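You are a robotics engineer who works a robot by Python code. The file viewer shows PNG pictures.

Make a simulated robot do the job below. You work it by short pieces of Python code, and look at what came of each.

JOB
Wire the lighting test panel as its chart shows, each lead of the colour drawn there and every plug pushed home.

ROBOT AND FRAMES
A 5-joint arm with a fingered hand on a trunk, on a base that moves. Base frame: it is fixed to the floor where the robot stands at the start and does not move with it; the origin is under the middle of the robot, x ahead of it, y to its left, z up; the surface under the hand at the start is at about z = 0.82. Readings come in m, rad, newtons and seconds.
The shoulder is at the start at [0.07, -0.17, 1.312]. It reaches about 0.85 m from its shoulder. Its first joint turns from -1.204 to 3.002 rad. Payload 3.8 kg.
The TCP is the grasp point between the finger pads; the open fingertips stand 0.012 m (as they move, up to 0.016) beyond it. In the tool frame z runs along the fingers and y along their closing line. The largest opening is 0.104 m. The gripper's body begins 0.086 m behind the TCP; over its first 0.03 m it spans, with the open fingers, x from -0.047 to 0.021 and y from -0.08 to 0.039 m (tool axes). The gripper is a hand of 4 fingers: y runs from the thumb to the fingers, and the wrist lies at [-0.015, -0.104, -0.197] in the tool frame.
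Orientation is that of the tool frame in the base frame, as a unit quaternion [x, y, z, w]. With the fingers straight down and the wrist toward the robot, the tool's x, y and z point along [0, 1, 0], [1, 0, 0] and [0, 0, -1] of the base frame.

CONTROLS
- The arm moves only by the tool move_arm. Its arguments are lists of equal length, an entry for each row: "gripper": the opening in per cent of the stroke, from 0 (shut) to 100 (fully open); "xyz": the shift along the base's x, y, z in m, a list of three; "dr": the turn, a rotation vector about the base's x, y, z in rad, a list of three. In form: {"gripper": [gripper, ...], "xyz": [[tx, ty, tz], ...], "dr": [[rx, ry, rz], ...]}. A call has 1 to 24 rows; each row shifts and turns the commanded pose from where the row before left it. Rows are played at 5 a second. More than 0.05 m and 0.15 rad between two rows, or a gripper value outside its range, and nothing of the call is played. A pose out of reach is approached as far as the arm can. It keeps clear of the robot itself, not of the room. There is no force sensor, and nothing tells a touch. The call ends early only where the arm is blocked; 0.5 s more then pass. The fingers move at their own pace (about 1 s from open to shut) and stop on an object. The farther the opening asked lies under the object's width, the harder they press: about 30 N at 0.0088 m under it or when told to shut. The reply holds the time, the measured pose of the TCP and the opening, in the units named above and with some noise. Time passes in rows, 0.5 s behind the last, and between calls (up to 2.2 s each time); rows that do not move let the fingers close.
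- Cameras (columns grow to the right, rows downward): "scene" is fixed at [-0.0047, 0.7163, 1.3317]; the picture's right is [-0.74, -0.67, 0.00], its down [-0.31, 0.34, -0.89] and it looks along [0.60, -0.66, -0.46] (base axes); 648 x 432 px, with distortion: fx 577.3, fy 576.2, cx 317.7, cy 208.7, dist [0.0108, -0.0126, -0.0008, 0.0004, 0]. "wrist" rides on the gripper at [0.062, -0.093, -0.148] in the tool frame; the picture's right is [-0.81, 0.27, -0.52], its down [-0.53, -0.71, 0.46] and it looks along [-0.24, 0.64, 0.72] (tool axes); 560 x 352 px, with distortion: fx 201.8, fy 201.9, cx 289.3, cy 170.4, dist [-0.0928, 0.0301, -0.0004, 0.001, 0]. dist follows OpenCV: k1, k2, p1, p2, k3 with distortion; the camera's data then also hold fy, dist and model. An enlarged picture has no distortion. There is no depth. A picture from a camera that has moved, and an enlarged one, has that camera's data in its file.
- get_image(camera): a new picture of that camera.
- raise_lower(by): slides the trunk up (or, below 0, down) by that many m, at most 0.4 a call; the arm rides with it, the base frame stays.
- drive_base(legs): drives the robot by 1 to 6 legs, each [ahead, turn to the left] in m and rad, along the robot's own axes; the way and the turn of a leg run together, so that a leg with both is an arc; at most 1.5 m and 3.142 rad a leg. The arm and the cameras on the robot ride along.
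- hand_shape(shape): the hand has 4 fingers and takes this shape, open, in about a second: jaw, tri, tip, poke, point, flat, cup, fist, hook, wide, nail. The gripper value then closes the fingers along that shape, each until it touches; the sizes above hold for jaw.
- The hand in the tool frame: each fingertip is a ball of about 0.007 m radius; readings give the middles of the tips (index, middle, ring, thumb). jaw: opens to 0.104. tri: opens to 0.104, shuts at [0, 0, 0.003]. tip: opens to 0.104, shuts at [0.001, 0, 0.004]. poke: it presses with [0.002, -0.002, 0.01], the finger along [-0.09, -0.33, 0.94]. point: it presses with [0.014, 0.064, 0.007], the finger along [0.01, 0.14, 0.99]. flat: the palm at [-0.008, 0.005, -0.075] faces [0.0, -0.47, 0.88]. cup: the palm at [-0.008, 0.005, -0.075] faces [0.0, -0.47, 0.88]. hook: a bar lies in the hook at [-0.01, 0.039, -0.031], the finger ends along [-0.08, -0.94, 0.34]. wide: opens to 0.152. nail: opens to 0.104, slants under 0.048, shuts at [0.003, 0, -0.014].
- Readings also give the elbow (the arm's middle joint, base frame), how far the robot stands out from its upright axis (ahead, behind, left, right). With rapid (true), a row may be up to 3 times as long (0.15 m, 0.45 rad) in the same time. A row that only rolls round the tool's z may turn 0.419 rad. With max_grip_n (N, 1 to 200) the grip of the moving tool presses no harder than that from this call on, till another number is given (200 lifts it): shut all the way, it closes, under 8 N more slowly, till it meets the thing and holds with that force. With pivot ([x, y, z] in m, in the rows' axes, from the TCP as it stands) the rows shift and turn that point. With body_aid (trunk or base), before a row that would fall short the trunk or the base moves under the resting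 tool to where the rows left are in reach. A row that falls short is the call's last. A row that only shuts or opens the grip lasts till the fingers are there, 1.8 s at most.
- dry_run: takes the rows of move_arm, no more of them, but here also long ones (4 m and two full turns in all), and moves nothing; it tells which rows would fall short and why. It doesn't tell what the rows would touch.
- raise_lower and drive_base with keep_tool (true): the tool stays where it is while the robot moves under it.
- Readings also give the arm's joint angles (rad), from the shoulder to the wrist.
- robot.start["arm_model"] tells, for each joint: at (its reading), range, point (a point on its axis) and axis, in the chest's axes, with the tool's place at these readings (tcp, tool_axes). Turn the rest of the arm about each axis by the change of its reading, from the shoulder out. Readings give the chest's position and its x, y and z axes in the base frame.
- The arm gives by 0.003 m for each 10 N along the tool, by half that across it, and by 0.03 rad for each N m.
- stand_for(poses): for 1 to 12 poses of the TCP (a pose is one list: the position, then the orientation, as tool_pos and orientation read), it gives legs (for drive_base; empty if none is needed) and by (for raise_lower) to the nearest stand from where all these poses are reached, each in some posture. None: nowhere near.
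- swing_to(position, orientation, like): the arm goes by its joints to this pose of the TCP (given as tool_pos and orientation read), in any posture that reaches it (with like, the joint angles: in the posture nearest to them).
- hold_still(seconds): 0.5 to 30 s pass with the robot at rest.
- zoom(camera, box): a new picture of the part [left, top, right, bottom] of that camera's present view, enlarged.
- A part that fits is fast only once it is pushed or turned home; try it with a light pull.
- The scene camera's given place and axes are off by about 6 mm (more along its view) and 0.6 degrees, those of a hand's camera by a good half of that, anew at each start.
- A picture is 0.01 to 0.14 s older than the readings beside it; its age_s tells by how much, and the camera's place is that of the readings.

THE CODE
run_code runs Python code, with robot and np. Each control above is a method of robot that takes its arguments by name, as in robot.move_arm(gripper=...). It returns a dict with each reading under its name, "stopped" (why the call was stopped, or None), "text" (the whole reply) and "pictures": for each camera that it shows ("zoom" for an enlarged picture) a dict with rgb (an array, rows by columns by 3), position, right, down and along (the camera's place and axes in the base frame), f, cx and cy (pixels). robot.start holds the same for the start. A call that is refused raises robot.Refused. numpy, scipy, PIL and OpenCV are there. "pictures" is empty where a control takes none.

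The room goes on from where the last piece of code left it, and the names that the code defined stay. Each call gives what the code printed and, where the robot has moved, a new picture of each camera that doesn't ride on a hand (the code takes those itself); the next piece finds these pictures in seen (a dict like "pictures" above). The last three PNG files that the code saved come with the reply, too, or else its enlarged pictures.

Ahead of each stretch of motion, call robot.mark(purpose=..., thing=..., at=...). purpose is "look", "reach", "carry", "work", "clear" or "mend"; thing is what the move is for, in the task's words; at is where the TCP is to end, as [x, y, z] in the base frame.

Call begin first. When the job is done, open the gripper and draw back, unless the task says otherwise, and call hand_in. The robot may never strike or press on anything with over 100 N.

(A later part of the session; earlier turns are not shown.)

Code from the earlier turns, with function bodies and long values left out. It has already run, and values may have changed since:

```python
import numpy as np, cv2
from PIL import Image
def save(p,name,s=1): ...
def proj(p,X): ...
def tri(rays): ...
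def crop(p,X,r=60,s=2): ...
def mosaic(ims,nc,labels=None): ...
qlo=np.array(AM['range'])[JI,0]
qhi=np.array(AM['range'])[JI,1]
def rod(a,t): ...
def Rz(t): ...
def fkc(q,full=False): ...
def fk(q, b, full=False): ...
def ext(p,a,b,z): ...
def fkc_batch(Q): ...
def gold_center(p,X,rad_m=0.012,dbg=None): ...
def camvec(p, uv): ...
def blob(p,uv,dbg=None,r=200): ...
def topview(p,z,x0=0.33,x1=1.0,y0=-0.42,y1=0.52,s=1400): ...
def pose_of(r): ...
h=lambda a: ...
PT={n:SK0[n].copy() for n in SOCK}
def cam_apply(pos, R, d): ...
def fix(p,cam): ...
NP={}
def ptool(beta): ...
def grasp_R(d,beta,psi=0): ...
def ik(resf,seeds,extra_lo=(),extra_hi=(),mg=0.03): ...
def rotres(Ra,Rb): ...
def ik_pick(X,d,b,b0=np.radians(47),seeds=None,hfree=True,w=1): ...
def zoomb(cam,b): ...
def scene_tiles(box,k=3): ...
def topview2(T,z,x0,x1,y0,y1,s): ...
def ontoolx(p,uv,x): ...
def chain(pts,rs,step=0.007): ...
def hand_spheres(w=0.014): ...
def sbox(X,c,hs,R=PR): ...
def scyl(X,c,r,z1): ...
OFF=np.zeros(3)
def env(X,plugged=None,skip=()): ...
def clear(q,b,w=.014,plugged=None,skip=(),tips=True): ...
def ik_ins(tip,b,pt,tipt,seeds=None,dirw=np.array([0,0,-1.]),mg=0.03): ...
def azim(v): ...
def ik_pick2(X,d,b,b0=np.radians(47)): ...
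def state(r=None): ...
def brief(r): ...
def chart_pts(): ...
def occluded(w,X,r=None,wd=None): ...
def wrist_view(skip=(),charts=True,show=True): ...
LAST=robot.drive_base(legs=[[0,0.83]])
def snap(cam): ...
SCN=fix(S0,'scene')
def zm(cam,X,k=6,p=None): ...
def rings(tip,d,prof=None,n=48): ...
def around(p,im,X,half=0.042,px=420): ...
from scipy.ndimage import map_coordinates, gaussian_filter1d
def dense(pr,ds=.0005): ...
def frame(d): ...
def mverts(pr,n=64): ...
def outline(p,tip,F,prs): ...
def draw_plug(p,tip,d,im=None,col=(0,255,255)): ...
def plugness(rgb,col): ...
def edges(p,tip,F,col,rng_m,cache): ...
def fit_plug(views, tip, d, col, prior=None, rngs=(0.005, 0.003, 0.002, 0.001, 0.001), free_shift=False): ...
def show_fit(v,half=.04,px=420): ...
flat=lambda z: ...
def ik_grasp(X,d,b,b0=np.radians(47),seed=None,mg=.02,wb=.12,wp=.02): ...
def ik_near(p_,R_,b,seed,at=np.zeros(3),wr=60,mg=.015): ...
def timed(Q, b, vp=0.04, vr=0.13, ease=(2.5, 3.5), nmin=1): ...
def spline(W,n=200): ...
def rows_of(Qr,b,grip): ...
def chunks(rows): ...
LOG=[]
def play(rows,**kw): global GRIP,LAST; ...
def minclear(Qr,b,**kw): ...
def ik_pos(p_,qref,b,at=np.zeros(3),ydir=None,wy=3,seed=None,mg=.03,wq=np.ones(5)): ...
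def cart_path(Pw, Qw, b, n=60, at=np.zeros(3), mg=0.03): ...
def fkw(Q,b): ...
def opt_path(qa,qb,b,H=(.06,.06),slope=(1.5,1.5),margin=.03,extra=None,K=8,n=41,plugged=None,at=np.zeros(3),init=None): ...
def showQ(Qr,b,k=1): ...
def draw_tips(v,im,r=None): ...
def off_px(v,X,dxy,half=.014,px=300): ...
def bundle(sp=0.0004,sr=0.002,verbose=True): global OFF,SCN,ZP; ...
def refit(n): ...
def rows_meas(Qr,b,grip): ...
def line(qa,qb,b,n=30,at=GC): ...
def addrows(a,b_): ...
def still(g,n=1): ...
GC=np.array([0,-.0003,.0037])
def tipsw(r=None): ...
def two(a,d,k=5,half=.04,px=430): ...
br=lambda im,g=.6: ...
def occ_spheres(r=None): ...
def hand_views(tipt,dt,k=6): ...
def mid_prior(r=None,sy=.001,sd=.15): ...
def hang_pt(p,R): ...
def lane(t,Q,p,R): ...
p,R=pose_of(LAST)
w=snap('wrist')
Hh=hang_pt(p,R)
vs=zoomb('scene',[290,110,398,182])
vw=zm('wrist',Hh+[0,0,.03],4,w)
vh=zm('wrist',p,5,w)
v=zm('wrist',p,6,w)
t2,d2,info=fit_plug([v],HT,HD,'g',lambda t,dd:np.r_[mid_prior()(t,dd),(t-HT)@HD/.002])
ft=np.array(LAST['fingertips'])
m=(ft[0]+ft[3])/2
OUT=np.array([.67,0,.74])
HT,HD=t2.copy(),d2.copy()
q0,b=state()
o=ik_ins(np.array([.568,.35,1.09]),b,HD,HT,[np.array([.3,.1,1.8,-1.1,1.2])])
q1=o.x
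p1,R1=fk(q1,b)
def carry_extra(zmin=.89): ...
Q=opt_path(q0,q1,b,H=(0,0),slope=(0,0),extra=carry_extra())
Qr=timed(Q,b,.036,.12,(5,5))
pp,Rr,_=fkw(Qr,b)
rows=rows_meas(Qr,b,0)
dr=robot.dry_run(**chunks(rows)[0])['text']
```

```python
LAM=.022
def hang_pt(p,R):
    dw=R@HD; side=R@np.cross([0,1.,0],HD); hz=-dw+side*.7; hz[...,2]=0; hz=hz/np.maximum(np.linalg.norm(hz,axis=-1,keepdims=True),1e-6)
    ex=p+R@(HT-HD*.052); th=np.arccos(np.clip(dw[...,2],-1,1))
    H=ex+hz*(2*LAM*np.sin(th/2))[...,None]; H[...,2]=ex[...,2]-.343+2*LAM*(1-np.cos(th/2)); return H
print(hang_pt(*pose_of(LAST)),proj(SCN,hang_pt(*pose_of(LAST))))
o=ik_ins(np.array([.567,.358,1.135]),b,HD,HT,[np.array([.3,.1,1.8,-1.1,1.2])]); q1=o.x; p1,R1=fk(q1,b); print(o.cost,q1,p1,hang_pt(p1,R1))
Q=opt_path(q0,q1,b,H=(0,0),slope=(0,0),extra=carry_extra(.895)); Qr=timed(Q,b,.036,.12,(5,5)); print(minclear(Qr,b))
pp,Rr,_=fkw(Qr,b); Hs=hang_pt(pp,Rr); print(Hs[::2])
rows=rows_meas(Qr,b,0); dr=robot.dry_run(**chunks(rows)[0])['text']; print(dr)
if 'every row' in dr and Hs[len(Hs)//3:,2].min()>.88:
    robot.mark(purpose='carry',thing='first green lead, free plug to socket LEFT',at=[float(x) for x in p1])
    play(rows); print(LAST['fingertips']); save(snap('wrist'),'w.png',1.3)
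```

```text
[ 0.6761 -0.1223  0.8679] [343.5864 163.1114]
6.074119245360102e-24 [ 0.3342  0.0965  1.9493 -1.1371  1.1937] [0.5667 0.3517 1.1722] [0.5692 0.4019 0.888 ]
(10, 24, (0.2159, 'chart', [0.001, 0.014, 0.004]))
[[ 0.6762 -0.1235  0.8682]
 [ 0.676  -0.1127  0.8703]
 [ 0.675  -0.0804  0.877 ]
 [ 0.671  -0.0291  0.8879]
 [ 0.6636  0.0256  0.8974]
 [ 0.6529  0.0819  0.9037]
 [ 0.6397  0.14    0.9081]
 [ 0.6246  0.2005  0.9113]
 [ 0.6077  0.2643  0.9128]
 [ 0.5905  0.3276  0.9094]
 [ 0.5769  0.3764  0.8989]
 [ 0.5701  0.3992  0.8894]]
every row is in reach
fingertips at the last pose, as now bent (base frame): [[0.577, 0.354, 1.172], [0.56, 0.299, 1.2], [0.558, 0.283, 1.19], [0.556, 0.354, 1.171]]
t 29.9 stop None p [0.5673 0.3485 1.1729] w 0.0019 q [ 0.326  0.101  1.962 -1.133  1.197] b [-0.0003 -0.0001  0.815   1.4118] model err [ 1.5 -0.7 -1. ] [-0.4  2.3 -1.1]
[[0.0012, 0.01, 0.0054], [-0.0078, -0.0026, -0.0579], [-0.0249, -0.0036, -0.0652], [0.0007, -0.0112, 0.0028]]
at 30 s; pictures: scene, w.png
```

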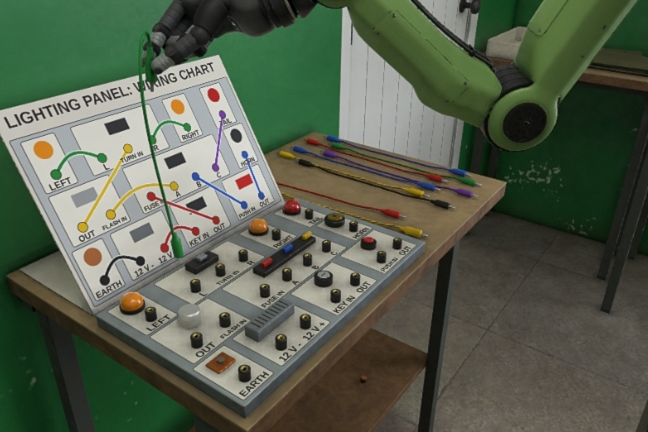

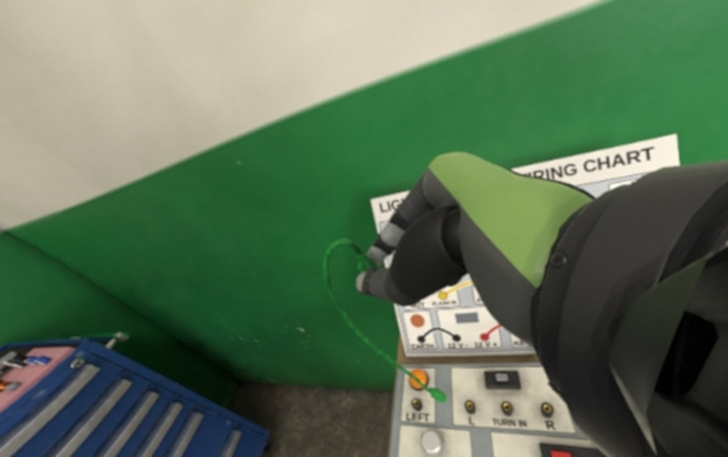

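```python
DOWN=np.array([0,0,-1.])
def settle(X,n=30,cam='scene'):
    prev=None;k=0
    for i in range(n):
        v=zm(cam,X,4); g=cv2.GaussianBlur(v['rgb'],(0,0),1.5).astype(float)
        if prev is not None:
            m=(np.abs(g-prev).max(2)>22).sum()
            k=k+1 if m<12 else 0
            if k>=2: return i
        prev=g
    return -1
def coarse(V,X0,d,col,rng=(.03,.03,.02),step=.003):
    g=np.stack(np.meshgrid(*[np.arange(-r,r+1e-9,step) for r in rng],indexing='ij'),-1).reshape(-1,3)+X0; sc=np.zeros(len(g))
    for v in V:
        pl=plugness(v['rgb'],col).astype(np.float32); vd=X0-v['position']; n=np.cross(d,vd); n/=np.linalg.norm(n)
        for s,o_,wt in [(s,o_,1) for s in (.017,.024,.031,.037) for o_ in (-.004,.004)]+[(.046,0,1)]+[(s,o_,-.6) for s in (.02,.035) for o_ in (-.0095,.0095)]+[(.006,.004,-.6),(.006,-.004,-.6),(.049,.0065,-.6),(.049,-.0065,-.6)]:
            uv=proj(v,g-d*s+n*o_); sc+=wt*map_coordinates(pl,[uv[:,1],uv[:,0]],order=1,mode='constant')
    return g[sc.argmax()],sc.max()/len(V)
def meas_free(X0,col,d=DOWN,rng=(.03,.03,.02),k=(4,4),sd=.1):
    if rng is not None:
        V=[zm('scene',X0-d*.026,k[0]),zm('wrist',X0-d*.026,k[1])]; X0,s=coarse(V,X0,d,col,rng); print('coarse',X0,round(s,1))
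    V=[zm('scene',X0-d*.026,6),zm('wrist',X0-d*.026,6)]
    for v in V: v['occ']=occ_spheres()
    t,dd,info=fit_plug(V,X0,d,col,lambda t,dd:(dd-d)/sd,rngs=(.004,.003,.002,.001,.001)); print('free',t,dd,info); return t,dd,V
def meas_held(col,sy=.001):
    global HT,HD
    V=hand_views(HT,HD); t2,d2,info=fit_plug(V,HT,HD,col,mid_prior(sy=sy),rngs=(.004,.003,.002,.001,.001))
    ft=np.array(LAST['fingertips']); m=(ft[0]+ft[3])/2; c=t2-d2*((t2-m)@d2)
    print('held',t2,d2,'beta %.1f out %.1f s %.1f'%(np.degrees(np.arctan2(-d2[0],d2[2])),(c-m)@OUT*1000,(t2-m)@d2*1000),info); HT,HD=t2,d2; return V
Hh=hang_pt(*pose_of(LAST)); print(settle(Hh))
tf,df,V=meas_free(Hh,'g'); V2=meas_held('g'); print(tf-PT['LEFT'],tf-Hh)
Image.fromarray(mosaic([show_fit(v,px=330) for v in V+V2],4)).save('m.png')
```

```text
4
coarse [0.5455 0.3866 0.9046] 8.6
free [0.5481 0.3882 0.904 ] [ 0.0538  0.0087 -0.9985] [(125, 0.1, 0.08), (108, 0.14, 0.14)]
held [-0.0243  0.0023  0.0253] [-0.8173  0.0544  0.5736] beta 54.9 out 2.8 s 32.9 [(89, 0.11, 0.08), (24, 0.31, -0.01)]
[-0.0202 -0.0156  0.0496] [-0.0215 -0.0104  0.0154]
at 33 s; pictures: m.png
```

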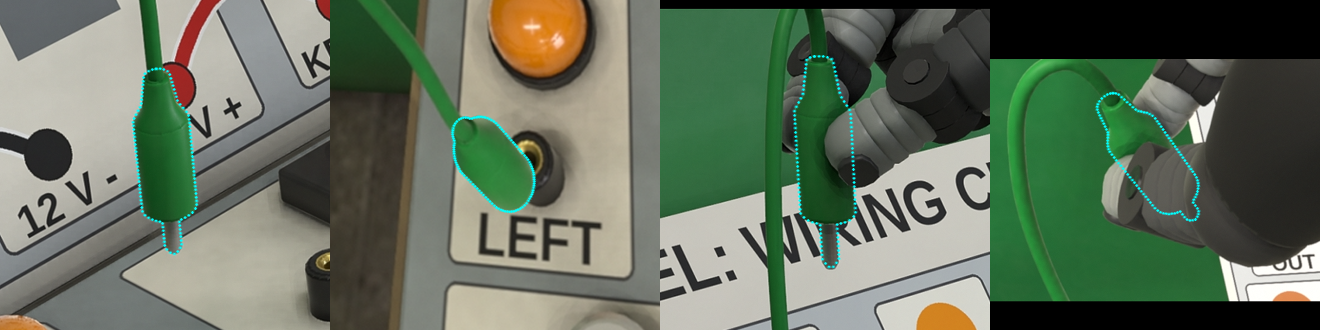

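```python
w=wrist_view(skip=['LEFT'],charts=False,show=False); bundle()
tf,df,V=meas_free(tf,'g',rng=None)
def shift_hang(dx,n=5,g=0):
    q0,b=state(); p0,R0_=fk(q0,b); H0=hang_pt(p0,R0_); dw=R0_@HD; Qr=[q0]
    for k in range(1,n+1):
        def f(x):
            p,R=fk(x,b); return np.r_[(hang_pt(p,R)-H0-dx*k/n)*1000,(R@HD-dw)*100]
        Qr.append(ik(f,[Qr[-1]],mg=.01).x)
    return play(rows_of(np.array(Qr),b,g))
dx=PT['LEFT']+[0,0,.008]-tf; print(dx); shift_hang(dx)
print(settle(PT['LEFT']+[0,0,.03]))
tf,df,V=meas_free(PT['LEFT']+[0,0,.008],'g',rng=(.009,.009,.006)); print(tf-PT['LEFT'])
Image.fromarray(mosaic([show_fit(v,px=400) for v in V],2)).save('m.png')
```

```text
['L 0.5']
scene [ 0.0059 -0.0019  0.0024 -0.0117 -0.0004 -0.0077] [0.002  0.001  0.0021 0.0009 0.0019 0.0011]
wrist [ 0.0006  0.0001 -0.0057 -0.0008 -0.0015  0.0086] [0.0005 0.0006 0.0008 0.0018 0.0019 0.0019]
maxres [0.5 0.7 0.6 0.5 0.4 0.7 0.2] cost 9.8
A [0.5009 0.215  0.8544] [0.0009 0.0008 0.0005] ZP 0.8256594725785859
free [0.5481 0.3883 0.9039] [ 0.0547  0.0097 -0.9985] [(125, 0.1, 0.09), (109, 0.13, 0.12)]
[ 0.0201  0.0156 -0.0415]
t 35.1 stop None p [0.5878 0.3653 1.1323] w 0.002 q [ 0.332  0.099  1.787 -0.963  1.196] b [-0.0004  0.      0.815   1.4118] model err [ 1.2 -0.2 -1.3] [-1.9  2.2 -1.7]
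8
coarse [0.5623 0.4038 0.8594] 8.7
free [0.5633 0.4049 0.8631] [ 0.0283  0.021  -0.9994] [(125, 0.12, 0.09), (113, 0.22, 0.21)]
[-0.005   0.0011  0.0087]
at 37 s; pictures: scene, m.png
```

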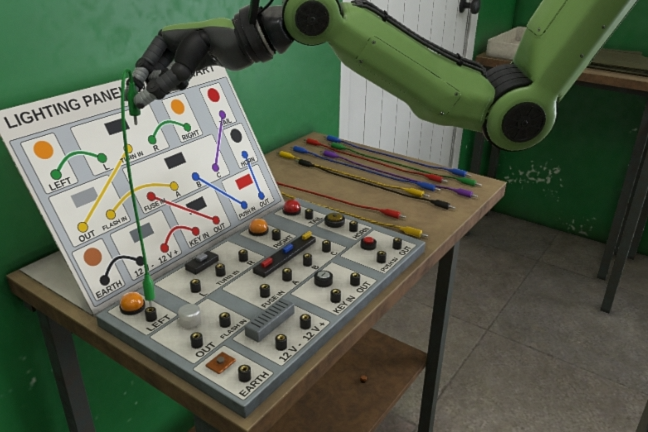

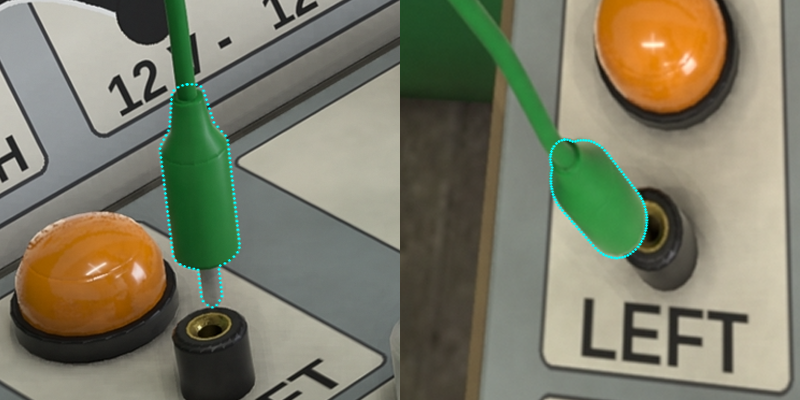

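```python
LAST=robot.hold_still(seconds=1.3); brief(LAST)
tf,df,V=meas_free(tf,'g',rng=(.009,.009,.003)); print(tf-PT['LEFT'])
Image.fromarray(mosaic([show_fit(v,px=300) for v in V],2)).save('m.png')
```

```text
t 38.1 stop None p [0.5879 0.3653 1.1321] w 0.0021 q [ 0.332  0.099  1.787 -0.963  1.196] b [-0.0004  0.      0.815   1.4118] model err [ 1.3 -0.2 -1.5] [-1.9  2.2 -1.7]
coarse [0.5633 0.4049 0.8601] 8.6
free [0.5631 0.4049 0.8632] [ 0.0256  0.0203 -0.9995] [(125, 0.13, 0.08), (115, 0.25, 0.22)]
[-0.0051  0.0011  0.0088]
at 38 s; pictures: scene, m.png
```

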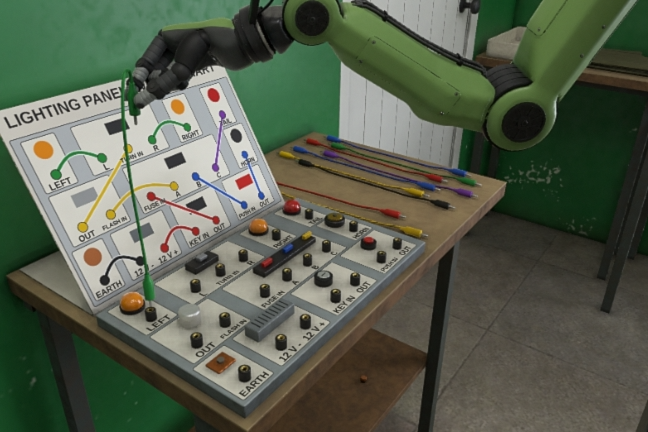

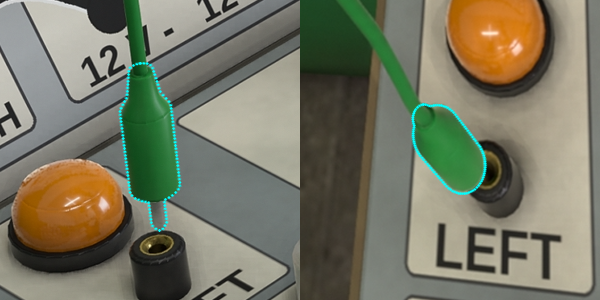

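```python
shift_hang(PT['LEFT']+[0,0,.003]-tf); settle(PT['LEFT']+[0,0,.03])
tf,df,V=meas_free(PT['LEFT']+[0,0,.003],'g',rng=(.006,.006,.003)); e=tf-PT['LEFT']; print(e)
if np.hypot(*e[:2])<.0018:
    shift_hang(np.array([-e[0],-e[1],-.022]),6); settle(PT['LEFT']+[0,0,.03])
    tf,df,V2=meas_free(PT['LEFT']+[0,0,-.006],'g',rng=(.006,.006,.009)); print(tf-PT['LEFT']); V=V+V2
Image.fromarray(mosaic([show_fit(v,px=330) for v in V],4)).save('m.png')
```

```text
t 39.5 stop None p [0.5924 0.3657 1.1256] w 0.0024 q [ 0.332  0.106  1.759 -0.935  1.201] b [-0.0003  0.      0.815   1.4118] model err [ 0.4  0.5 -1. ] [-2.   0.1  0.6]
coarse [0.5653 0.4038 0.8574] 7.9
free [0.5676 0.4057 0.8555] [ 0.0134  0.0219 -0.9997] [(126, 0.11, 0.1), (104, 0.24, 0.11)]
[-0.0007  0.0018  0.0011]
at 40 s; pictures: scene, m.png
```

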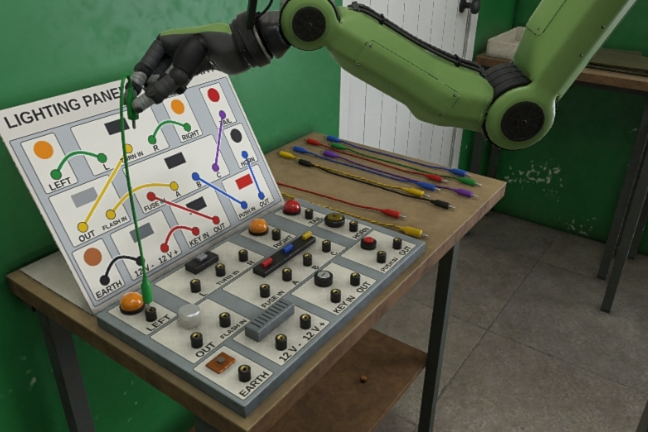

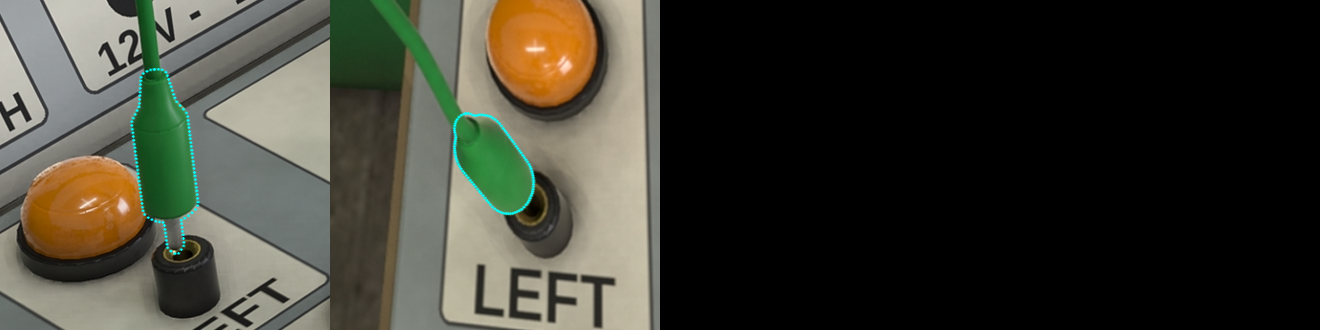

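```python
shift_hang(np.array([-e[0]*1.3,-e[1]*1.3,-.017]),6); settle(PT['LEFT']+[0,0,.03])
tf,df,V=meas_free(PT['LEFT']+[0,0,-.006],'g',rng=(.006,.006,.009)); print(tf-PT['LEFT'])
Image.fromarray(mosaic([show_fit(v,px=400) for v in V],4)).save('m.png')
```

```text
t 41.3 stop None p [0.5931 0.3608 1.1077] w 0.0023 q [ 0.311  0.11   1.728 -0.892  1.204] b [-0.0003  0.      0.815   1.4118] model err [ 0.4 -1.3 -0.7] [-2.5  1.1 -0.4]
coarse [0.5623 0.4068 0.8484] 7.9
free [0.5687 0.4035 0.851 ] [ 0.2268 -0.1582 -0.961 ] [(124, 0.11, 0.11), (114, 0.13, 0.09)]
[ 0.0004 -0.0003 -0.0034]
at 41 s; pictures: scene, m.png
```

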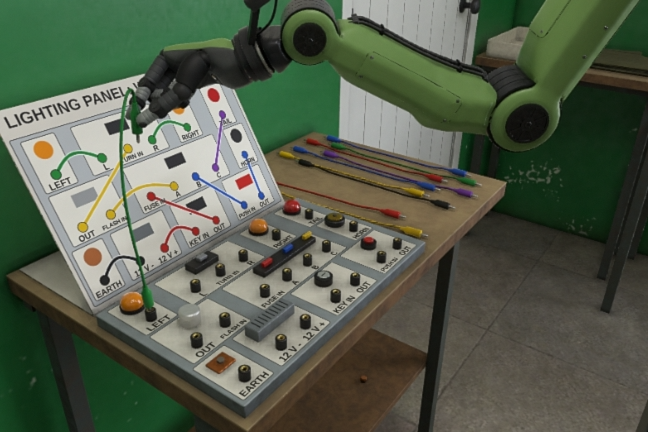

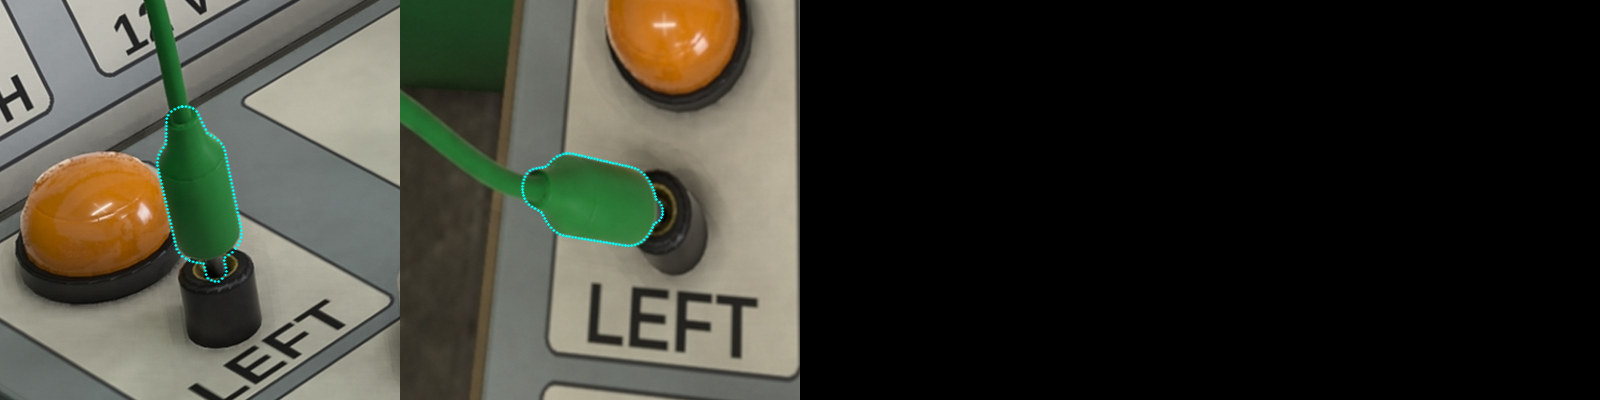

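```python
robot.mark(purpose='mend',thing='free green plug leaning in socket LEFT',at=[0.593,0.363,1.121])
shift_hang(np.array([0,.0015,.013]),5); settle(PT['LEFT']+[0,0,.03])
tf,df,V=meas_free(PT['LEFT']+[0,0,-.003],'g',rng=(.003,.003,.009)); print(tf-PT['LEFT'])
Image.fromarray(mosaic([show_fit(v,px=400) for v in V],2)).save('m.png')
```

```text
t 42.7 stop None p [0.5935 0.3628 1.1214] w 0.0023 q [ 0.328  0.108  1.752 -0.934  1.203] b [-0.0004  0.0001  0.815   1.4118] model err [ 1.3 -1.   0.1] [1.6 1.1 0.1]
coarse [0.5683 0.4038 0.8484] 8.5
free [0.5691 0.4032 0.8505] [ 0.0305 -0.0033 -0.9995] [(124, 0.11, 0.1), (109, 0.16, 0.06)]
[ 0.0008 -0.0007 -0.0039]
at 43 s; pictures: scene, m.png
```

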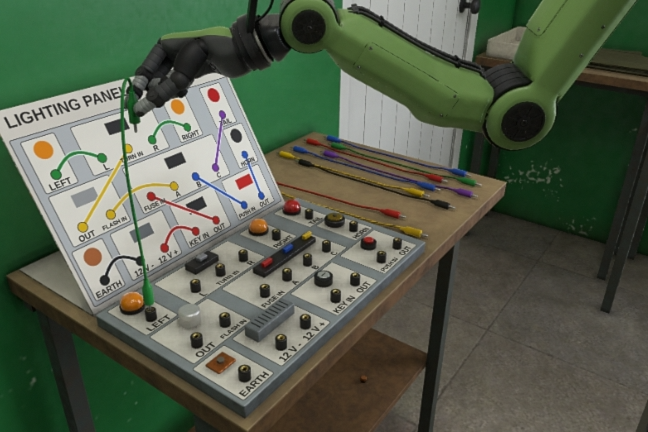

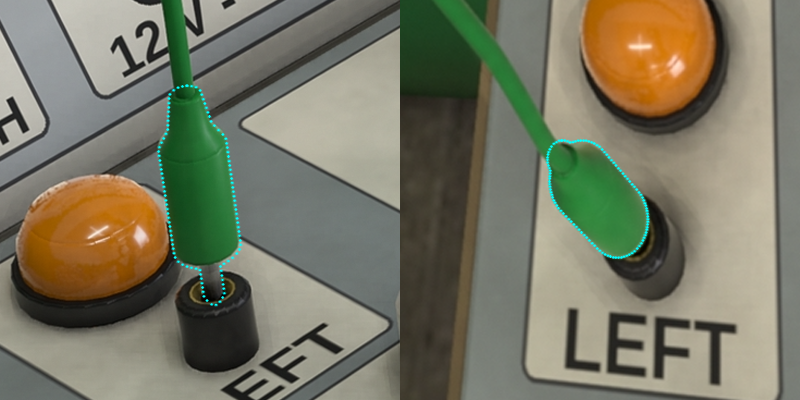

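```python
shift_hang(np.array([0.0008,0,-.007]),3); settle(PT['LEFT']+[0,0,.03])
tf,df,V=meas_free(PT['LEFT']+[0,0,-.006],'g',rng=(.003,.003,.009)); print(tf-PT['LEFT'])
Image.fromarray(mosaic([show_fit(v,px=400) for v in V],2)).save('m.png')
```

```text
t 43.7 stop None p [0.5939 0.3628 1.1153] w 0.0023 q [ 0.325  0.108  1.733 -0.913  1.203] b [-0.0004  0.      0.815   1.4118] model err [ 0.4 -1.5  0.4] [ 2.4  0.4 -0.1]
coarse [0.5653 0.4068 0.8514] 8.5
free [0.5684 0.404  0.8523] [ 0.1067 -0.0677 -0.992 ] [(125, 0.1, 0.06), (111, 0.21, 0.2)]
[ 0.0002  0.0002 -0.0021]
at 44 s; pictures: scene, m.png
```

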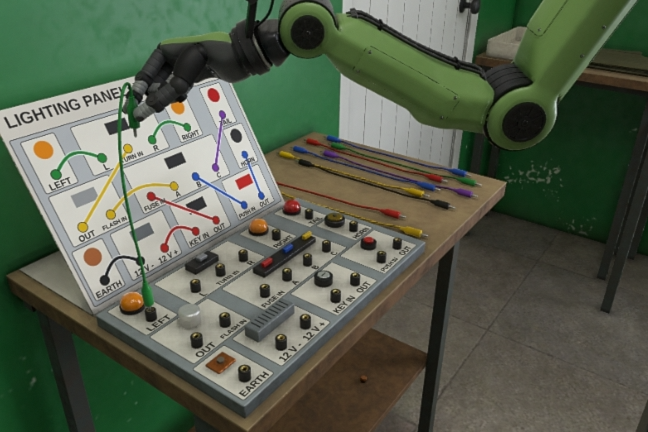

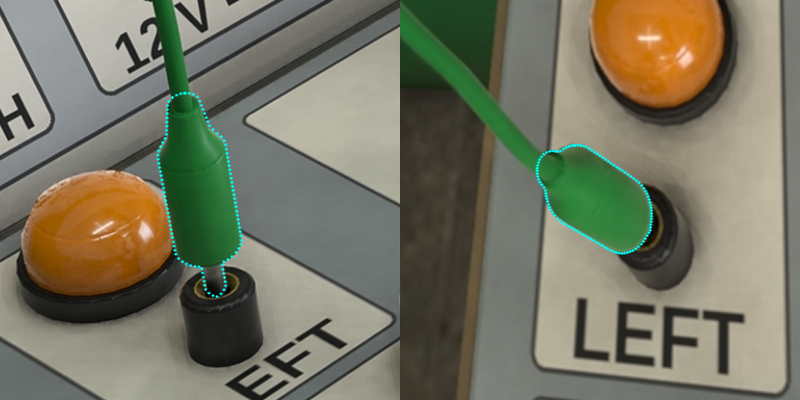

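```python
ZPAN=0.838+OFF[2]
def grasp_Rv(d,beta,psi,var):
    R=grasp_R(d,beta,psi); return R if var>0 else R@np.diag([-1.,-1,1])
def ik_pick3(X,d,b,var=1,b0=np.radians(48),seeds=None,wh=.15,wt=.5):
    def f(x):
        p,R=fk(x[:5],(b[0],b[1],x[5],x[6]))
        return np.r_[(p+R@GC-X)*1000,rotres(R,grasp_Rv(d,x[7],x[8],var))*200,(x[7]-b0)/.07,x[8]/.03,(x[5]-b[2])/wt,(x[6]-b[3])/wh]
    seeds=seeds or [np.r_[s,hd,b[3],b0,0] for s,hd in (([.3,.6,.7,-1.8,1.5*var],1.4),([0,.6,1.8,-1.4,-1.5*var],b[2]),([.3,.3,1.2,-.6,-1.5*var],b[2]-.5))]
    return ik(f,seeds,[-.8,1.0,.5,-.3],[2.2,1.48,1.2,.3],mg=.05)
def plug_clear(X,d,plugged=None):
    Pp=np.array([X+d*s for s in np.linspace(-.024,.03,10)]); r=np.array([.003,.004,.0065,.0065,.0065,.0065,.0065,.0065,.002,.002]); D=env(Pp,plugged,skip=['panel','table']); n=min(D,key=lambda k:(D[k]-r).min()); return round((D[n]-r).min(),4),n
q0,b=state()
for s1,X,azs in [('LEFT',(.47,.232),(-120,-140,-160)),('LEFT',(.598,.185),(-82,-100,-60)),('LEFT',(.545,.285),(-100,-120,-140)),('LEFT',(.41,.238),(-135,-160,-174)),('L',(.465,.118),(-100,-118,-140,-160))]:
    for az in azs:
        d=np.array([np.cos(np.radians(az)),np.sin(np.radians(az)),0]); Xg=np.r_[X,ZPAN+.008]
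        for var in (1,-1):
            o=ik_pick3(Xg,d,b,var); x=o.x
            if o.cost<15: print(s1,X,az,var,round(o.cost,1),x[:7].round(2),np.degrees(x[7:]).round(0),plug_clear(Xg,d),clear(x[:5],(b[0],b[1],x[5],x[6]),.022,{s1},skip=['panel']))
```

```text
LEFT (0.47, 0.232) -120 1 1.1 [ 0.19  0.53  0.92 -1.96  1.5   1.57  1.41] [48. -0.] (np.float64(0.006), 'key') (-0.0008, 'A', [0.002, 0.022, -0.003])
LEFT (0.47, 0.232) -140 1 0.8 [ 0.48  0.48  0.57 -1.96  1.63  1.44  1.4 ] [48. -0.] (np.float64(0.008), 'FUSE') (-0.0061, 'A', [0.003, 0.025, -0.011])
LEFT (0.47, 0.232) -140 -1 2.0 [-1.1   1.87  1.22  1.34  1.54  1.45  1.18] [49.  0.] (np.float64(0.008), 'FUSE') (-0.003, 'FUSE', [-0.027, 0.009, -0.036])
LEFT (0.47, 0.232) -160 1 0.5 [ 0.77  0.4   0.24 -1.96  1.81  1.27  1.37] [48. -0.] (np.float64(0.014), 'FUSE') (-0.004, 'A', [0.003, 0.025, -0.011])
LEFT (0.47, 0.232) -160 -1 1.7 [-1.02  1.65  1.28  1.13  1.69  1.46  1.22] [49.  0.] (np.float64(0.014), 'FUSE') (-0.0025, 'FUSE', [-0.028, 0.026, -0.036])
LEFT (0.598, 0.185) -82 1 1.1 [-0.18  0.82  1.49 -1.76  1.06  1.5   1.33] [48. -0.] (np.float64(0.0022), 'RIGHT') (0.0124, 'fuses', [0.0, -0.024, -0.017])
LEFT (0.598, 0.185) -100 1 1.0 [ 0.03  0.75  1.2  -1.84  1.14  1.5   1.34] [48. -0.] (np.float64(0.0015), 'RIGHT') (0.0091, 'R', [0.0, -0.025, -0.025])
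LEFT (0.598, 0.185) -60 1 1.1 [-0.41  0.94  1.78 -1.61  0.98  1.46  1.3 ] [49. -0.] (np.float64(0.0071), 'lampR') (0.0096, 'fuses', [0.0, -0.024, -0.017])
LEFT (0.598, 0.185) -60 -1 1.0 [ 0.8   0.63  0.2  -1.96 -2.71  1.38  1.3 ] [49.  0.] (np.float64(0.0071), 'lampR') (-0.0056, 'fuses', [-0.028, 0.026, -0.036])
LEFT (0.545, 0.285) -100 1 1.5 [ 0.13  0.72  1.11 -1.93  1.2   1.65  1.34] [48. -0.] (np.float64(0.016), 'fuses') (0.0044, 'TURN', [0.002, 0.022, -0.003])
LEFT (0.545, 0.285) -120 1 1.4 [ 0.39  0.7   0.74 -1.96  1.33  1.62  1.34] [49. -0.] (np.float64(0.0163), 'L') (-0.0028, 'TURN', [0.003, 0.025, -0.011])
LEFT (0.545, 0.285) -120 -1 4.7 [-1.1   2.14  0.7   1.96  1.42  1.45  1.02] [52.  0.] (np.float64(0.0163), 'L') (-0.004, 'chart', 'arm')
LEFT (0.545, 0.285) -140 1 1.4 [ 0.67  0.72  0.35 -1.96  1.47  1.58  1.31] [49. -0.] (np.float64(0.0165), 'L') (-0.0034, 'TURN', [0.003, 0.025, -0.011])
LEFT (0.545, 0.285) -140 -1 3.5 [-1.07  1.75  0.69  1.78  1.6   1.64  1.11] [50.  0.] (np.float64(0.0165), 'L') (-0.0175, 'chart', 'arm')
LEFT (0.41, 0.238) -135 1 0.9 [ 0.36  0.39  0.69 -1.96  1.7   1.49  1.44] [48. -0.] (np.float64(0.0116), 'KIN') (0.0002, 'VP', [0.0, -0.024, -0.017])
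LEFT (0.41, 0.238) -160 1 0.3 [ 0.7   0.26  0.32 -1.96  1.91  1.22  1.4 ] [48. -0.] (np.float64(0.0176), 'KIN') (-0.0003, 'VP', [0.0, -0.021, -0.007])
LEFT (0.41, 0.238) -160 -1 1.5 [-1.02  1.66  1.51  0.9   1.68  1.44  1.24] [48.  0.] (np.float64(0.0176), 'KIN') (-0.0078, 'batt', [-0.028, 0.026, -0.036])
LEFT (0.41, 0.238) -174 1 0.1 [ 0.92  0.12  0.1  -1.96  2.07  0.99  1.36] [48. -0.] (np.float64(0.0183), 'KIN') (-0.0031, 'KIN', [0.002, 0.022, -0.003])
LEFT (0.41, 0.238) -174 -1 1.3 [-0.96  1.54  1.59  0.72  1.76  1.41  1.25] [48.  0.] (np.float64(0.0183), 'KIN') (-0.0078, 'batt', [-0.028, 0.026, -0.036])
L (0.465, 0.118) -100 1 1.1 [-0.33  0.59  1.56 -1.96  1.44  1.54  1.4 ] [48. -0.] (np.float64(0.0166), 'button') (0.0065, 'C', [0.003, 0.025, -0.011])
L (0.465, 0.118) -100 -1 6.0 [ 1.07 -0.2   0.08 -1.96 -2.06  0.46  1.28] [54.  5.] (np.float64(0.0166), 'button') (-0.0006, 'key', [-0.028, 0.026, -0.036])
L (0.465, 0.118) -118 1 0.8 [-0.08  0.51  1.23 -1.96  1.51  1.45  1.43] [48. -0.] (np.float64(0.0157), 'PIN') (0.0024, 'C', [0.004, 0.026, -0.018])
L (0.465, 0.118) -140 1 0.5 [ 0.22  0.44  0.86 -1.96  1.62  1.3   1.44] [48. -0.] (np.float64(0.013), 'PIN') (0.0037, 'C', [0.004, 0.026, -0.018])
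L (0.465, 0.118) -160 1 0.2 [ 0.5   0.36  0.54 -1.96  1.76  1.13  1.43] [48. -0.] (np.float64(0.0157), 'C') (0.0101, 'C', [0.004, 0.027, -0.025])
L (0.465, 0.118) -160 -1 5.6 [-1.1   0.66  0.34  1.74  1.23  2.2   1.3 ] [52. -2.] (np.float64(0.0157), 'C') (-0.0007, 'B', [-0.028, 0.026, -0.036])
at 44 s; pictures: none, as the robot has not moved
```

```python
q0,b=state(); p0,R0_=fk(q0,b)
HOFF=R0_.T@(np.array([.5688,.4035,.8505-.006])-hang_pt(p0,R0_)); print(HOFF)
def hang2(p,R):
    o=R@HOFF; return hang_pt(p,R)+o
T1=np.array([.449,.090,ZPAN])
def ik_hang(H,b,seed,wd=20):
    def f(x):
        p,R=fk(x,b); return np.r_[(hang2(p,R)-H)*1000,(R@HD-DOWN)*wd,np.maximum(0,np.abs(x-(qlo+qhi)/2)-(qhi-qlo)/2+.25)*30]
    return ik(f,[seed]).x
q1=ik_hang(T1+[0,0,.028],b,q0); p1,R1=fk(q1,b); print(q1,p1,R1@HD,azim(R1[:,2]))
def carry_extra2(zmin,Ha,Hb):
    def ex(t,Q,p,R):
        H=hang2(p,R); D=env(H+[0,0,.02]); da=np.linalg.norm(H[:,:2]-Ha[:2],axis=1); db=np.linalg.norm(H[:,:2]-Hb[:2],axis=1)
        lo=np.minimum(zmin,np.minimum(Ha[2]+np.maximum(da*2,t*.3),Hb[2]+db*.8))
        return np.r_[np.maximum(0,lo-H[:,2])*200,np.maximum(0,.06-D['chart'])*60,np.diff(H,2,axis=0).ravel()*60]
    return ex
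qu=ik_hang(hang2(p0,R0_)+[0,0,.03],b,q0,100)
Q=opt_path(qu,q1,b,H=(0,0),slope=(0,0),extra=carry_extra2(.895,hang2(*fk(qu,b)),hang2(p1,R1)))
Qa=timed(spline([q0,qu]),b,.015,.1,(1,1)); Qb=timed(Q,b,.036,.12,(5,5)); Qr=np.r_[Qa,Qb[1:]]
pp,Rr,_=fkw(Qr,b); print(hang2(pp,Rr)); print(minclear(Qr,b))
rows=rows_meas(Qr,b,0); print(robot.dry_run(**chunks(rows)[0])['text'])
for hd in (.815,1.2,1.5):
    for n,pl in (('L',set()),('LEFT',{'L'})):
        bb=(b[0],b[1],hd,b[3]); o=ik_ins(PT[n]-[0,0,.0132],bb,HD,HT); print(hd,n,round(o.cost,1),o.x.round(2),round(azim(fk(o.x,bb)[1][:,2])),clear(o.x,bb,.018,pl,skip=[n]))
```

```text
[ 0.0057 -0.0147 -0.0191]
[-0.6046  2.5356  2.4833 -0.3542  0.4176] [0.4511 0.1661 1.1822] [0.369  0.9283 0.0456] 29.709565341633823
[[0.5688 0.4035 0.8445]
 [0.569  0.4042 0.8523]
 [0.569  0.4042 0.8673]
 [0.5688 0.4035 0.8745]
 [0.5684 0.4025 0.8771]
 [0.5667 0.3989 0.8844]
 [0.563  0.3917 0.8951]
 [0.5564 0.3791 0.9071]
 [0.5472 0.3603 0.918 ]
 [0.5374 0.3384 0.9256]
 [0.5287 0.3176 0.93  ]
 [0.5209 0.299  0.9322]
 [0.5137 0.2824 0.933 ]
 [0.507  0.2678 0.9326]
 [0.5008 0.2548 0.9315]
 [0.4951 0.2432 0.9299]
 [0.4898 0.2326 0.9278]
 [0.4848 0.223  0.9255]
 [0.48   0.2141 0.9229]
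 [0.4754 0.2058 0.9201]
 [0.4711 0.1979 0.9172]
 [0.4671 0.1904 0.9143]
 [0.4632 0.1831 0.9114]
 [0.4597 0.1759 0.9084]
 [0.4564 0.1686 0.9053]
 [0.4534 0.1613 0.9022]
 [0.4508 0.1538 0.8989]
 [0.4488 0.1461 0.8955]
 [0.4474 0.1385 0.892 ]
 [0.4466 0.1312 0.8882]
 [0.4463 0.1244 0.8842]
 [0.4463 0.1184 0.8801]
 [0.4464 0.1132 0.876 ]
 [0.4464 0.1087 0.8719]
 [0.4463 0.1053 0.8683]
 [0.4462 0.1031 0.8655]
 [0.446  0.1017 0.8635]
 [0.4459 0.1009 0.8624]
 [0.4459 0.1007 0.862 ]]
(0, 39, (0.1681, 'chart', [-0.01, 0.036, -0.03]))
every row is in reach
fingertips at the last pose, as now bent (base frame): [[0.544, 0.211, 1.251], [0.519, 0.16, 1.283], [0.529, 0.146, 1.288], [0.539, 0.196, 1.236]]
0.815 L 0.0 [ 0.2   0.11  1.09 -0.24  1.34] 86 (0.0099, 'TURN', [-0.028, 0.026, -0.036])
0.815 LEFT 0.0 [ 0.41  0.01  0.8  -0.15  1.23] 90 (-0.004, 'L', [-0.03, 0.025, -0.085])
1.2 L 0.0 [-0.11  0.54  1.21 -0.12  1.84] 97 (0.008, 'switch', [-0.028, 0.026, -0.036])
1.2 LEFT 0.0 [ 0.1   0.41  1.08 -0.18  1.69] 96 (-0.0011, 'L', [-0.028, 0.002, -0.097])
1.5 L 0.0 [-0.36  0.81  0.92  0.42  2.11] 118 (0.0076, 'switch', [-0.028, 0.026, -0.036])
1.5 LEFT 0.0 [-0.19  0.72  0.99  0.13  2.06] 110 (0.0037, 'lampL', [0.001, 0.016, 0.004])
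at 44 s; pictures: scene
```

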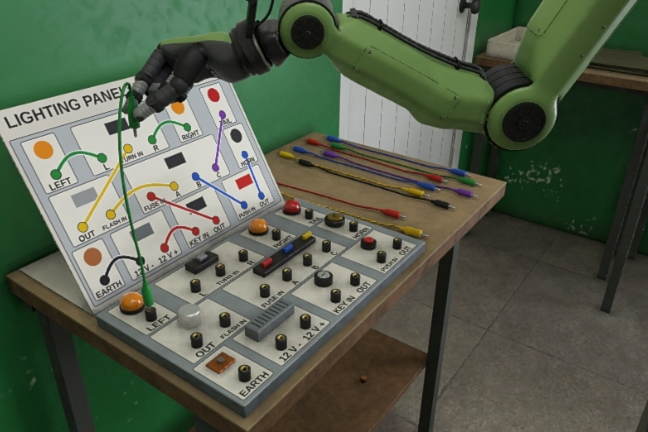

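```python
def ik_hang(H,b,seed,wd=20,wq=3):
    def f(x):
        p,R=fk(x,b); return np.r_[(hang2(p,R)-H)*1000,(R@HD-DOWN)*wd,np.maximum(0,np.abs(x-(qlo+qhi)/2)-(qhi-qlo)/2+.15)*60,(x-seed)*wq]
    return ik(f,[seed])
for bb in [(0,0,.815,1.41),(0,0,.815,1.48),(-.05,-.053,.815,1.41),(-.05,-.053,.815,1.48),(-.1,-.106,.815,1.41),(-.08,0,1.4,1.41),(-.08,0,1.4,1.48),(-.05,-.053,1.4,1.48)]:
    print(bb)
    for T in (T1,np.array([.598,.158,ZPAN]),np.array([.455,.207,ZPAN])):
        o=ik_hang(T+[0,0,.025],bb,np.array([0,.5,2.1,-1.3,1.6])); p,R=fk(o.x,bb); print('  ',T[:2],round(o.cost,1),o.x.round(2),p,(R@HD).round(2),round(azim(R[:,2])),np.abs(o.fun[:3]).max().round(1))
```

```text
(0, 0, 0.815, 1.41)
   [0.449 0.09 ] 28.7 [-0.68  1.65  1.75  0.69  2.23] [0.4908 0.0853 1.1312] [ 0.02  0.05 -1.  ] 148 0.1
   [0.598 0.158] 2.6 [-0.19  0.81  2.29 -1.29  2.19] [0.5896 0.1176 1.1299] [-0.03 -0.02 -1.  ] 64 0.1
   [0.455 0.207] 8.6 [-0.41  0.8   2.38 -0.74  1.98] [0.4813 0.1735 1.1349] [ 0.11  0.1  -0.99] 90 0.2
(0, 0, 0.815, 1.48)
   [0.449 0.09 ] 208.1 [-0.84  1.44  2.48 -1.09  2.51] [0.4605 0.0474 1.1272] [-0.09 -0.41 -0.91] 94 11.5
   [0.598 0.158] 3.0 [-0.29  0.78  2.09 -0.93  2.13] [0.5949 0.1168 1.13  ] [-0.03 -0.03 -1.  ] 72 0.1
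   [0.455 0.207] 1.9 [-0.41  0.48  2.32 -0.89  1.72] [0.4634 0.1669 1.1297] [-0.01 -0.02 -1.  ] 87 0.0
(-0.05, -0.053, 0.815, 1.41)
   [0.449 0.09 ] 61.5 [-0.6   1.41  2.48 -1.1   2.56] [0.4613 0.0477 1.1307] [ 0.01 -0.19 -0.98] 82 4.3
   [0.598 0.158] 0.6 [ 0.06  0.6   2.06 -1.22  1.92] [0.5921 0.1175 1.1296] [-0.   -0.01 -1.  ] 65 0.0
   [0.455 0.207] 0.4 [-0.07  0.34  2.33 -1.23  1.61] [0.4604 0.1666 1.1295] [ 0. -0. -1.] 80 0.0
(-0.05, -0.053, 0.815, 1.48)
   [0.449 0.09 ] 8.6 [-0.55  0.91  2.35 -0.96  2.22] [0.4465 0.0479 1.1311] [-0.1  -0.09 -0.99] 84 0.2
   [0.598 0.158] 1.2 [-0.01  0.56  1.89 -0.95  1.88] [0.5942 0.1172 1.1297] [-0.02 -0.02 -1.  ] 69 0.0
   [0.455 0.207] 0.8 [-0.17  0.31  2.16 -0.97  1.58] [0.4612 0.1667 1.1296] [-0.01 -0.01 -1.  ] 83 0.0
(-0.1, -0.106, 0.815, 1.41)
   [0.449 0.09 ] 1.3 [-0.18  0.66  2.35 -1.24  1.98] [0.4478 0.049  1.1297] [-0.01 -0.02 -1.  ] 72 0.0
   [0.598 0.158] 1.0 [ 0.29  0.47  1.8  -1.13  1.74] [0.5929 0.1176 1.1295] [-0. -0. -1.] 66 0.0
   [0.455 0.207] 0.5 [ 0.14  0.25  2.1  -1.2   1.5 ] [0.46   0.1667 1.1294] [-0.  0. -1.] 80 0.0
(-0.08, 0, 1.4, 1.41)
   [0.449 0.09 ] 461.1 [-1.04  1.52  2.48 -1.98 -1.32] [0.4616 0.1506 1.1475] [ 0.25  0.83 -0.49] 27 13.1
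   [0.598 0.158] 127.0 [-0.84  1.45  2.05 -1.88 -2.23] [0.582  0.1755 1.1449] [ 0.37  0.31 -0.87] 29 0.8
   [0.455 0.207] 231.6 [-0.49  1.09  2.48 -1.94 -2.39] [0.4335 0.2456 1.1439] [-0.05  0.66 -0.75] 43 4.7
(-0.08, 0, 1.4, 1.48)
   [0.449 0.09 ] 137.4 [-1.03  1.16  2.48 -1.93 -2.3 ] [0.415  0.089  1.1306] [-0.09  0.25 -0.96] 34 2.7
   [0.598 0.158] 135.6 [ 1.03  0.82  0.18 -1.9  -2.41] [0.6001 0.2033 1.1353] [ 0.27  0.3  -0.91] -55 0.4
   [0.455 0.207] 99.5 [-1.01  1.39  2.42 -1.74 -2.63] [0.431  0.1736 1.1307] [-0.14 -0.01 -0.99] 53 0.8
(-0.05, -0.053, 1.4, 1.48)
   [0.449 0.09 ] 241.4 [-0.58  0.87  2.48 -1.97 -2.3 ] [0.4253 0.1292 1.1416] [-0.07  0.67 -0.74] 33 4.2
   [0.598 0.158] 90.9 [-0.62  1.2   2.01 -1.95  2.92] [0.59   0.1009 1.147 ] [ 0.06 -0.47 -0.88] 13 1.8
   [0.455 0.207] 45.0 [-0.63  1.07  2.43 -1.89  2.89] [0.4418 0.1587 1.136 ] [-0.13 -0.28 -0.95] 54 1.1
at 44 s; pictures: none, as the robot has not moved
```

```python
for n in NP:
    if n!='g1': refit(n)
Image.fromarray(np.zeros((8,8,3),np.uint8)).save('m.png')
def ik_pickh(X,d,b,hd0,var=1,b0=np.radians(48),seeds=None):
    def f(x):
        p,R=fk(x[:5],(b[0],b[1],x[5],b[3]))
        return np.r_[(p+R@GC-X)*1000,rotres(R,grasp_Rv(d,x[6],x[7],var))*200,(x[6]-b0)/.07,x[7]/.03,(x[5]-hd0)/2]
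    return ik(f,seeds or [np.r_[.3,.6,.7,-1.8,1.5,hd0,b0,0]],[-.8,.5,-.3],[2.2,1.2,.3],mg=.06)
def dvec(az): return np.array([np.cos(np.radians(az)),np.sin(np.radians(az)),0])
HDn=ptool(np.radians(50)); HTn=GC+HDn*.03
for bx,by,hh in [(-.08,-.087,1.36),(-.1,-.106,1.33),(-.1,-.106,1.38),(-.1,0,1.35),(-.13,-.138,1.32)]:
    bb=(bx,by,0,hh); print(bb)
    print('  near',[(n,round(o.cost,1),round(o.x[5],2)) for n in ('y1','r1','k','y2','p','g2','b2') for o in [ik_pickh(NP[n][0]-NP[n][1]*.03,NP[n][1],bb,.9)]])
    print('  pick2',[(az,round(o.cost,1),round(o.x[5],2)) for az in (-60,-80,-100,-120) for o in [ik_pickh(np.array([.46,.12,ZPAN+.008]),dvec(az),bb,1.5)]])
    print('  hang',[(hd,round(o.cost,1)) for hd in (.7,.9,1.1) for o in [ik_hang(T1+[0,0,.025],(bx,by,hd,hh),np.array([0,.5,2.1,-1.3,1.6]))]])
    for hd in (.9,1.6):
        print('  ins',hd,[(n,round(o.cost),round(azim(fk(o.x,(bx,by,hd,hh))[1][:,2]))) for n in ('LEFT','L','FOUT','EARTH','VM','KIN','KOUT','A','RIGHT') for o in [ik_ins(PT[n]-[0,0,.013],(bx,by,hd,hh),HDn,HTn,[np.array([.2,.3,1.2,-.4,1.5])])]])
```

```text
y1 [ 0.428  -0.0544  0.8257] 189.7 [(120, 0.07, -0.0)]
r1 [ 0.4947 -0.0845  0.8257] 190.0 [(119, 0.11, 0.11)]
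k [ 0.4466 -0.1779  0.8257] 187.0 [(69, 0.04, 0.04)]
y2 [ 0.5109 -0.187   0.8257] 186.4 [(120, 0.11, -0.05)]
b1 [ 0.5096 -0.2266  0.8257] 185.5 [(121, 0.13, 0.11)]
p [ 0.4397 -0.2509  0.8256] 184.4 [(122, 0.18, 0.18)]
r2 [ 0.5197 -0.271   0.8257] 183.8 [(121, 0.1, 0.04)]
g2 [ 0.4603 -0.3033  0.8257] 185.2 [(121, 0.13, 0.12)]
b2 [ 0.4984 -0.331   0.8257] 185.2 [(122, 0.17, 0.15)]
(-0.08, -0.087, 0, 1.36)
  near [('y1', np.float64(0.0), np.float64(1.02)), ('r1', np.float64(3.3), np.float64(1.1)), ('k', np.float64(0.0), np.float64(0.9)), ('y2', np.float64(4.9), np.float64(0.99)), ('p', np.float64(0.0), np.float64(0.81)), ('g2', np.float64(0.2), np.float64(0.87)), ('b2', np.float64(4.7), np.float64(0.85))]
  pick2 [(-60, np.float64(0.0), np.float64(1.71)), (-80, np.float64(0.0), np.float64(1.62)), (-100, np.float64(0.0), np.float64(1.56)), (-120, np.float64(3.6), np.float64(1.6))]
  hang [(0.7, np.float64(10.4)), (0.9, np.float64(128.0)), (1.1, np.float64(566.7))]
  ins 0.9 [('LEFT', 184, 90), ('L', 0, 86), ('FOUT', 0, 95), ('EARTH', 0, 100), ('VM', 0, 97), ('KIN', 0, 91), ('KOUT', 0, 90), ('A', 0, 86), ('RIGHT', 0, 77)]
  ins 1.6 [('LEFT', 0, 95), ('L', 0, 107), ('FOUT', 0, 109), ('EARTH', 0, 119), ('VM', 0, 133), ('KIN', 0, 152), ('KOUT', 0, 156), ('A', 0, 138), ('RIGHT', 1296, 22)]
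(-0.1, -0.106, 0, 1.33)
  near [('y1', np.float64(0.0), np.float64(1.07)), ('r1', np.float64(3.7), np.float64(1.15)), ('k', np.float64(0.0), np.float64(0.93)), ('y2', np.float64(4.9), np.float64(1.04)), ('p', np.float64(0.0), np.float64(0.83)), ('g2', np.float64(0.1), np.float64(0.92)), ('b2', np.float64(4.1), np.float64(0.89))]
  pick2 [(-60, np.float64(0.0), np.float64(1.63)), (-80, np.float64(0.0), np.float64(1.59)), (-100, np.float64(15.5), np.float64(1.73)), (-120, np.float64(4.1), np.float64(1.64))]
  hang [(0.7, np.float64(8.6)), (0.9, np.float64(41.7)), (1.1, np.float64(433.4))]
  ins 0.9 [('LEFT', 325, 90), ('L', 0, 85), ('FOUT', 0, 95), ('EARTH', 0, 100), ('VM', 0, 96), ('KIN', 0, 90), ('KOUT', 0, 88), ('A', 0, 85), ('RIGHT', 0, 75)]
  ins 1.6 [('LEFT', 0, 89), ('L', 0, 101), ('FOUT', 0, 103), ('EARTH', 0, 115), ('VM', 0, 132), ('KIN', 0, 154), ('KOUT', 0, 159), ('A', 0, 138), ('RIGHT', 723, 16)]
(-0.1, -0.106, 0, 1.38)
  near [('y1', np.float64(1.7), np.float64(1.1)), ('r1', np.float64(11.5), np.float64(1.12)), ('k', np.float64(1.2), np.float64(0.99)), ('y2', np.float64(13.5), np.float64(1.0)), ('p', np.float64(0.9), np.float64(0.91)), ('g2', np.float64(3.2), np.float64(0.87)), ('b2', np.float64(12.3), np.float64(0.85))]
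  pick2 [(-60, np.float64(0.0), np.float64(1.74)), (-80, np.float64(0.0), np.float64(1.66)), (-100, np.float64(0.0), np.float64(1.61)), (-120, np.float64(0.0), np.float64(1.57))]
  hang [(0.7, np.float64(0.4)), (0.9, np.float64(11.2)), (1.1, np.float64(152.8))]
  ins 0.9 [('LEFT', 1412, 90), ('L', 71, 86), ('FOUT', 6, 95), ('EARTH', 0, 100), ('VM', 0, 96), ('KIN', 0, 91), ('KOUT', 0, 89), ('A', 0, 86), ('RIGHT', 0, 76)]
  ins 1.6 [('LEFT', 0, 91), ('L', 0, 97), ('FOUT', 0, 104), ('EARTH', 0, 114), ('VM', 0, 124), ('KIN', 0, 142), ('KOUT', 0, 147), ('A', 0, 128), ('RIGHT', 816, 30)]
(-0.1, 0, 0, 1.35)
  near [('y1', np.float64(0.0), np.float64(0.95)), ('r1', np.float64(3.2), np.float64(1.04)), ('k', np.float64(0.0), np.float64(0.93)), ('y2', np.float64(7.9), np.float64(0.92)), ('p', np.float64(0.2), np.float64(0.84)), ('g2', np.float64(2.7), np.float64(0.79)), ('b2', np.float64(13.3), np.float64(0.76))]
  pick2 [(-60, np.float64(0.0), np.float64(1.6)), (-80, np.float64(0.0), np.float64(1.48)), (-100, np.float64(0.0), np.float64(1.42)), (-120, np.float64(21.2), np.float64(1.55))]
  hang [(0.7, np.float64(74.3)), (0.9, np.float64(546.7)), (1.1, np.float64(661.5))]
  ins 0.9 [('LEFT', 0, 85), ('L', 0, 80), ('FOUT', 0, 90), ('EARTH', 0, 95), ('VM', 0, 92), ('KIN', 0, 89), ('KOUT', 0, 91), ('A', 0, 82), ('RIGHT', 0, 73)]
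  ins 1.6 [('LEFT', 0, 107), ('L', 0, 117), ('FOUT', 0, 126), ('EARTH', 0, 138), ('VM', 0, 149), ('KIN', 0, 159), ('KOUT', 0, 161), ('A', 0, 141), ('RIGHT', 2557, -22)]
(-0.13, -0.138, 0, 1.32)
  near [('y1', np.float64(1.0), np.float64(1.18)), ('r1', np.float64(10.3), np.float64(1.2)), ('k', np.float64(0.4), np.float64(1.07)), ('y2', np.float64(11.3), np.float64(1.08)), ('p', np.float64(0.1), np.float64(0.99)), ('g2', np.float64(1.3), np.float64(0.96)), ('b2', np.float64(8.4), np.float64(0.93))]
  pick2 [(-60, np.float64(0.0), np.float64(1.61)), (-80, np.float64(0.0), np.float64(1.6)), (-100, np.float64(0.0), np.float64(1.59)), (-120, np.float64(0.0), np.float64(1.6))]
  hang [(0.7, np.float64(1.1)), (0.9, np.float64(7.4)), (1.1, np.float64(48.8))]
  ins 0.9 [('LEFT', 1682, 89), ('L', 92, 85), ('FOUT', 11, 95), ('EARTH', 0, 100), ('VM', 0, 96), ('KIN', 0, 89), ('KOUT', 0, 87), ('A', 0, 84), ('RIGHT', 0, 74)]
  ins 1.6 [('LEFT', 0, 84), ('L', 0, 86), ('FOUT', 0, 95), ('EARTH', 0, 106), ('VM', 0, 121), ('KIN', 0, 147), ('KOUT', 0, 153), ('A', 0, 129), ('RIGHT', 140, 24)]
at 44 s; pictures: m.png
```

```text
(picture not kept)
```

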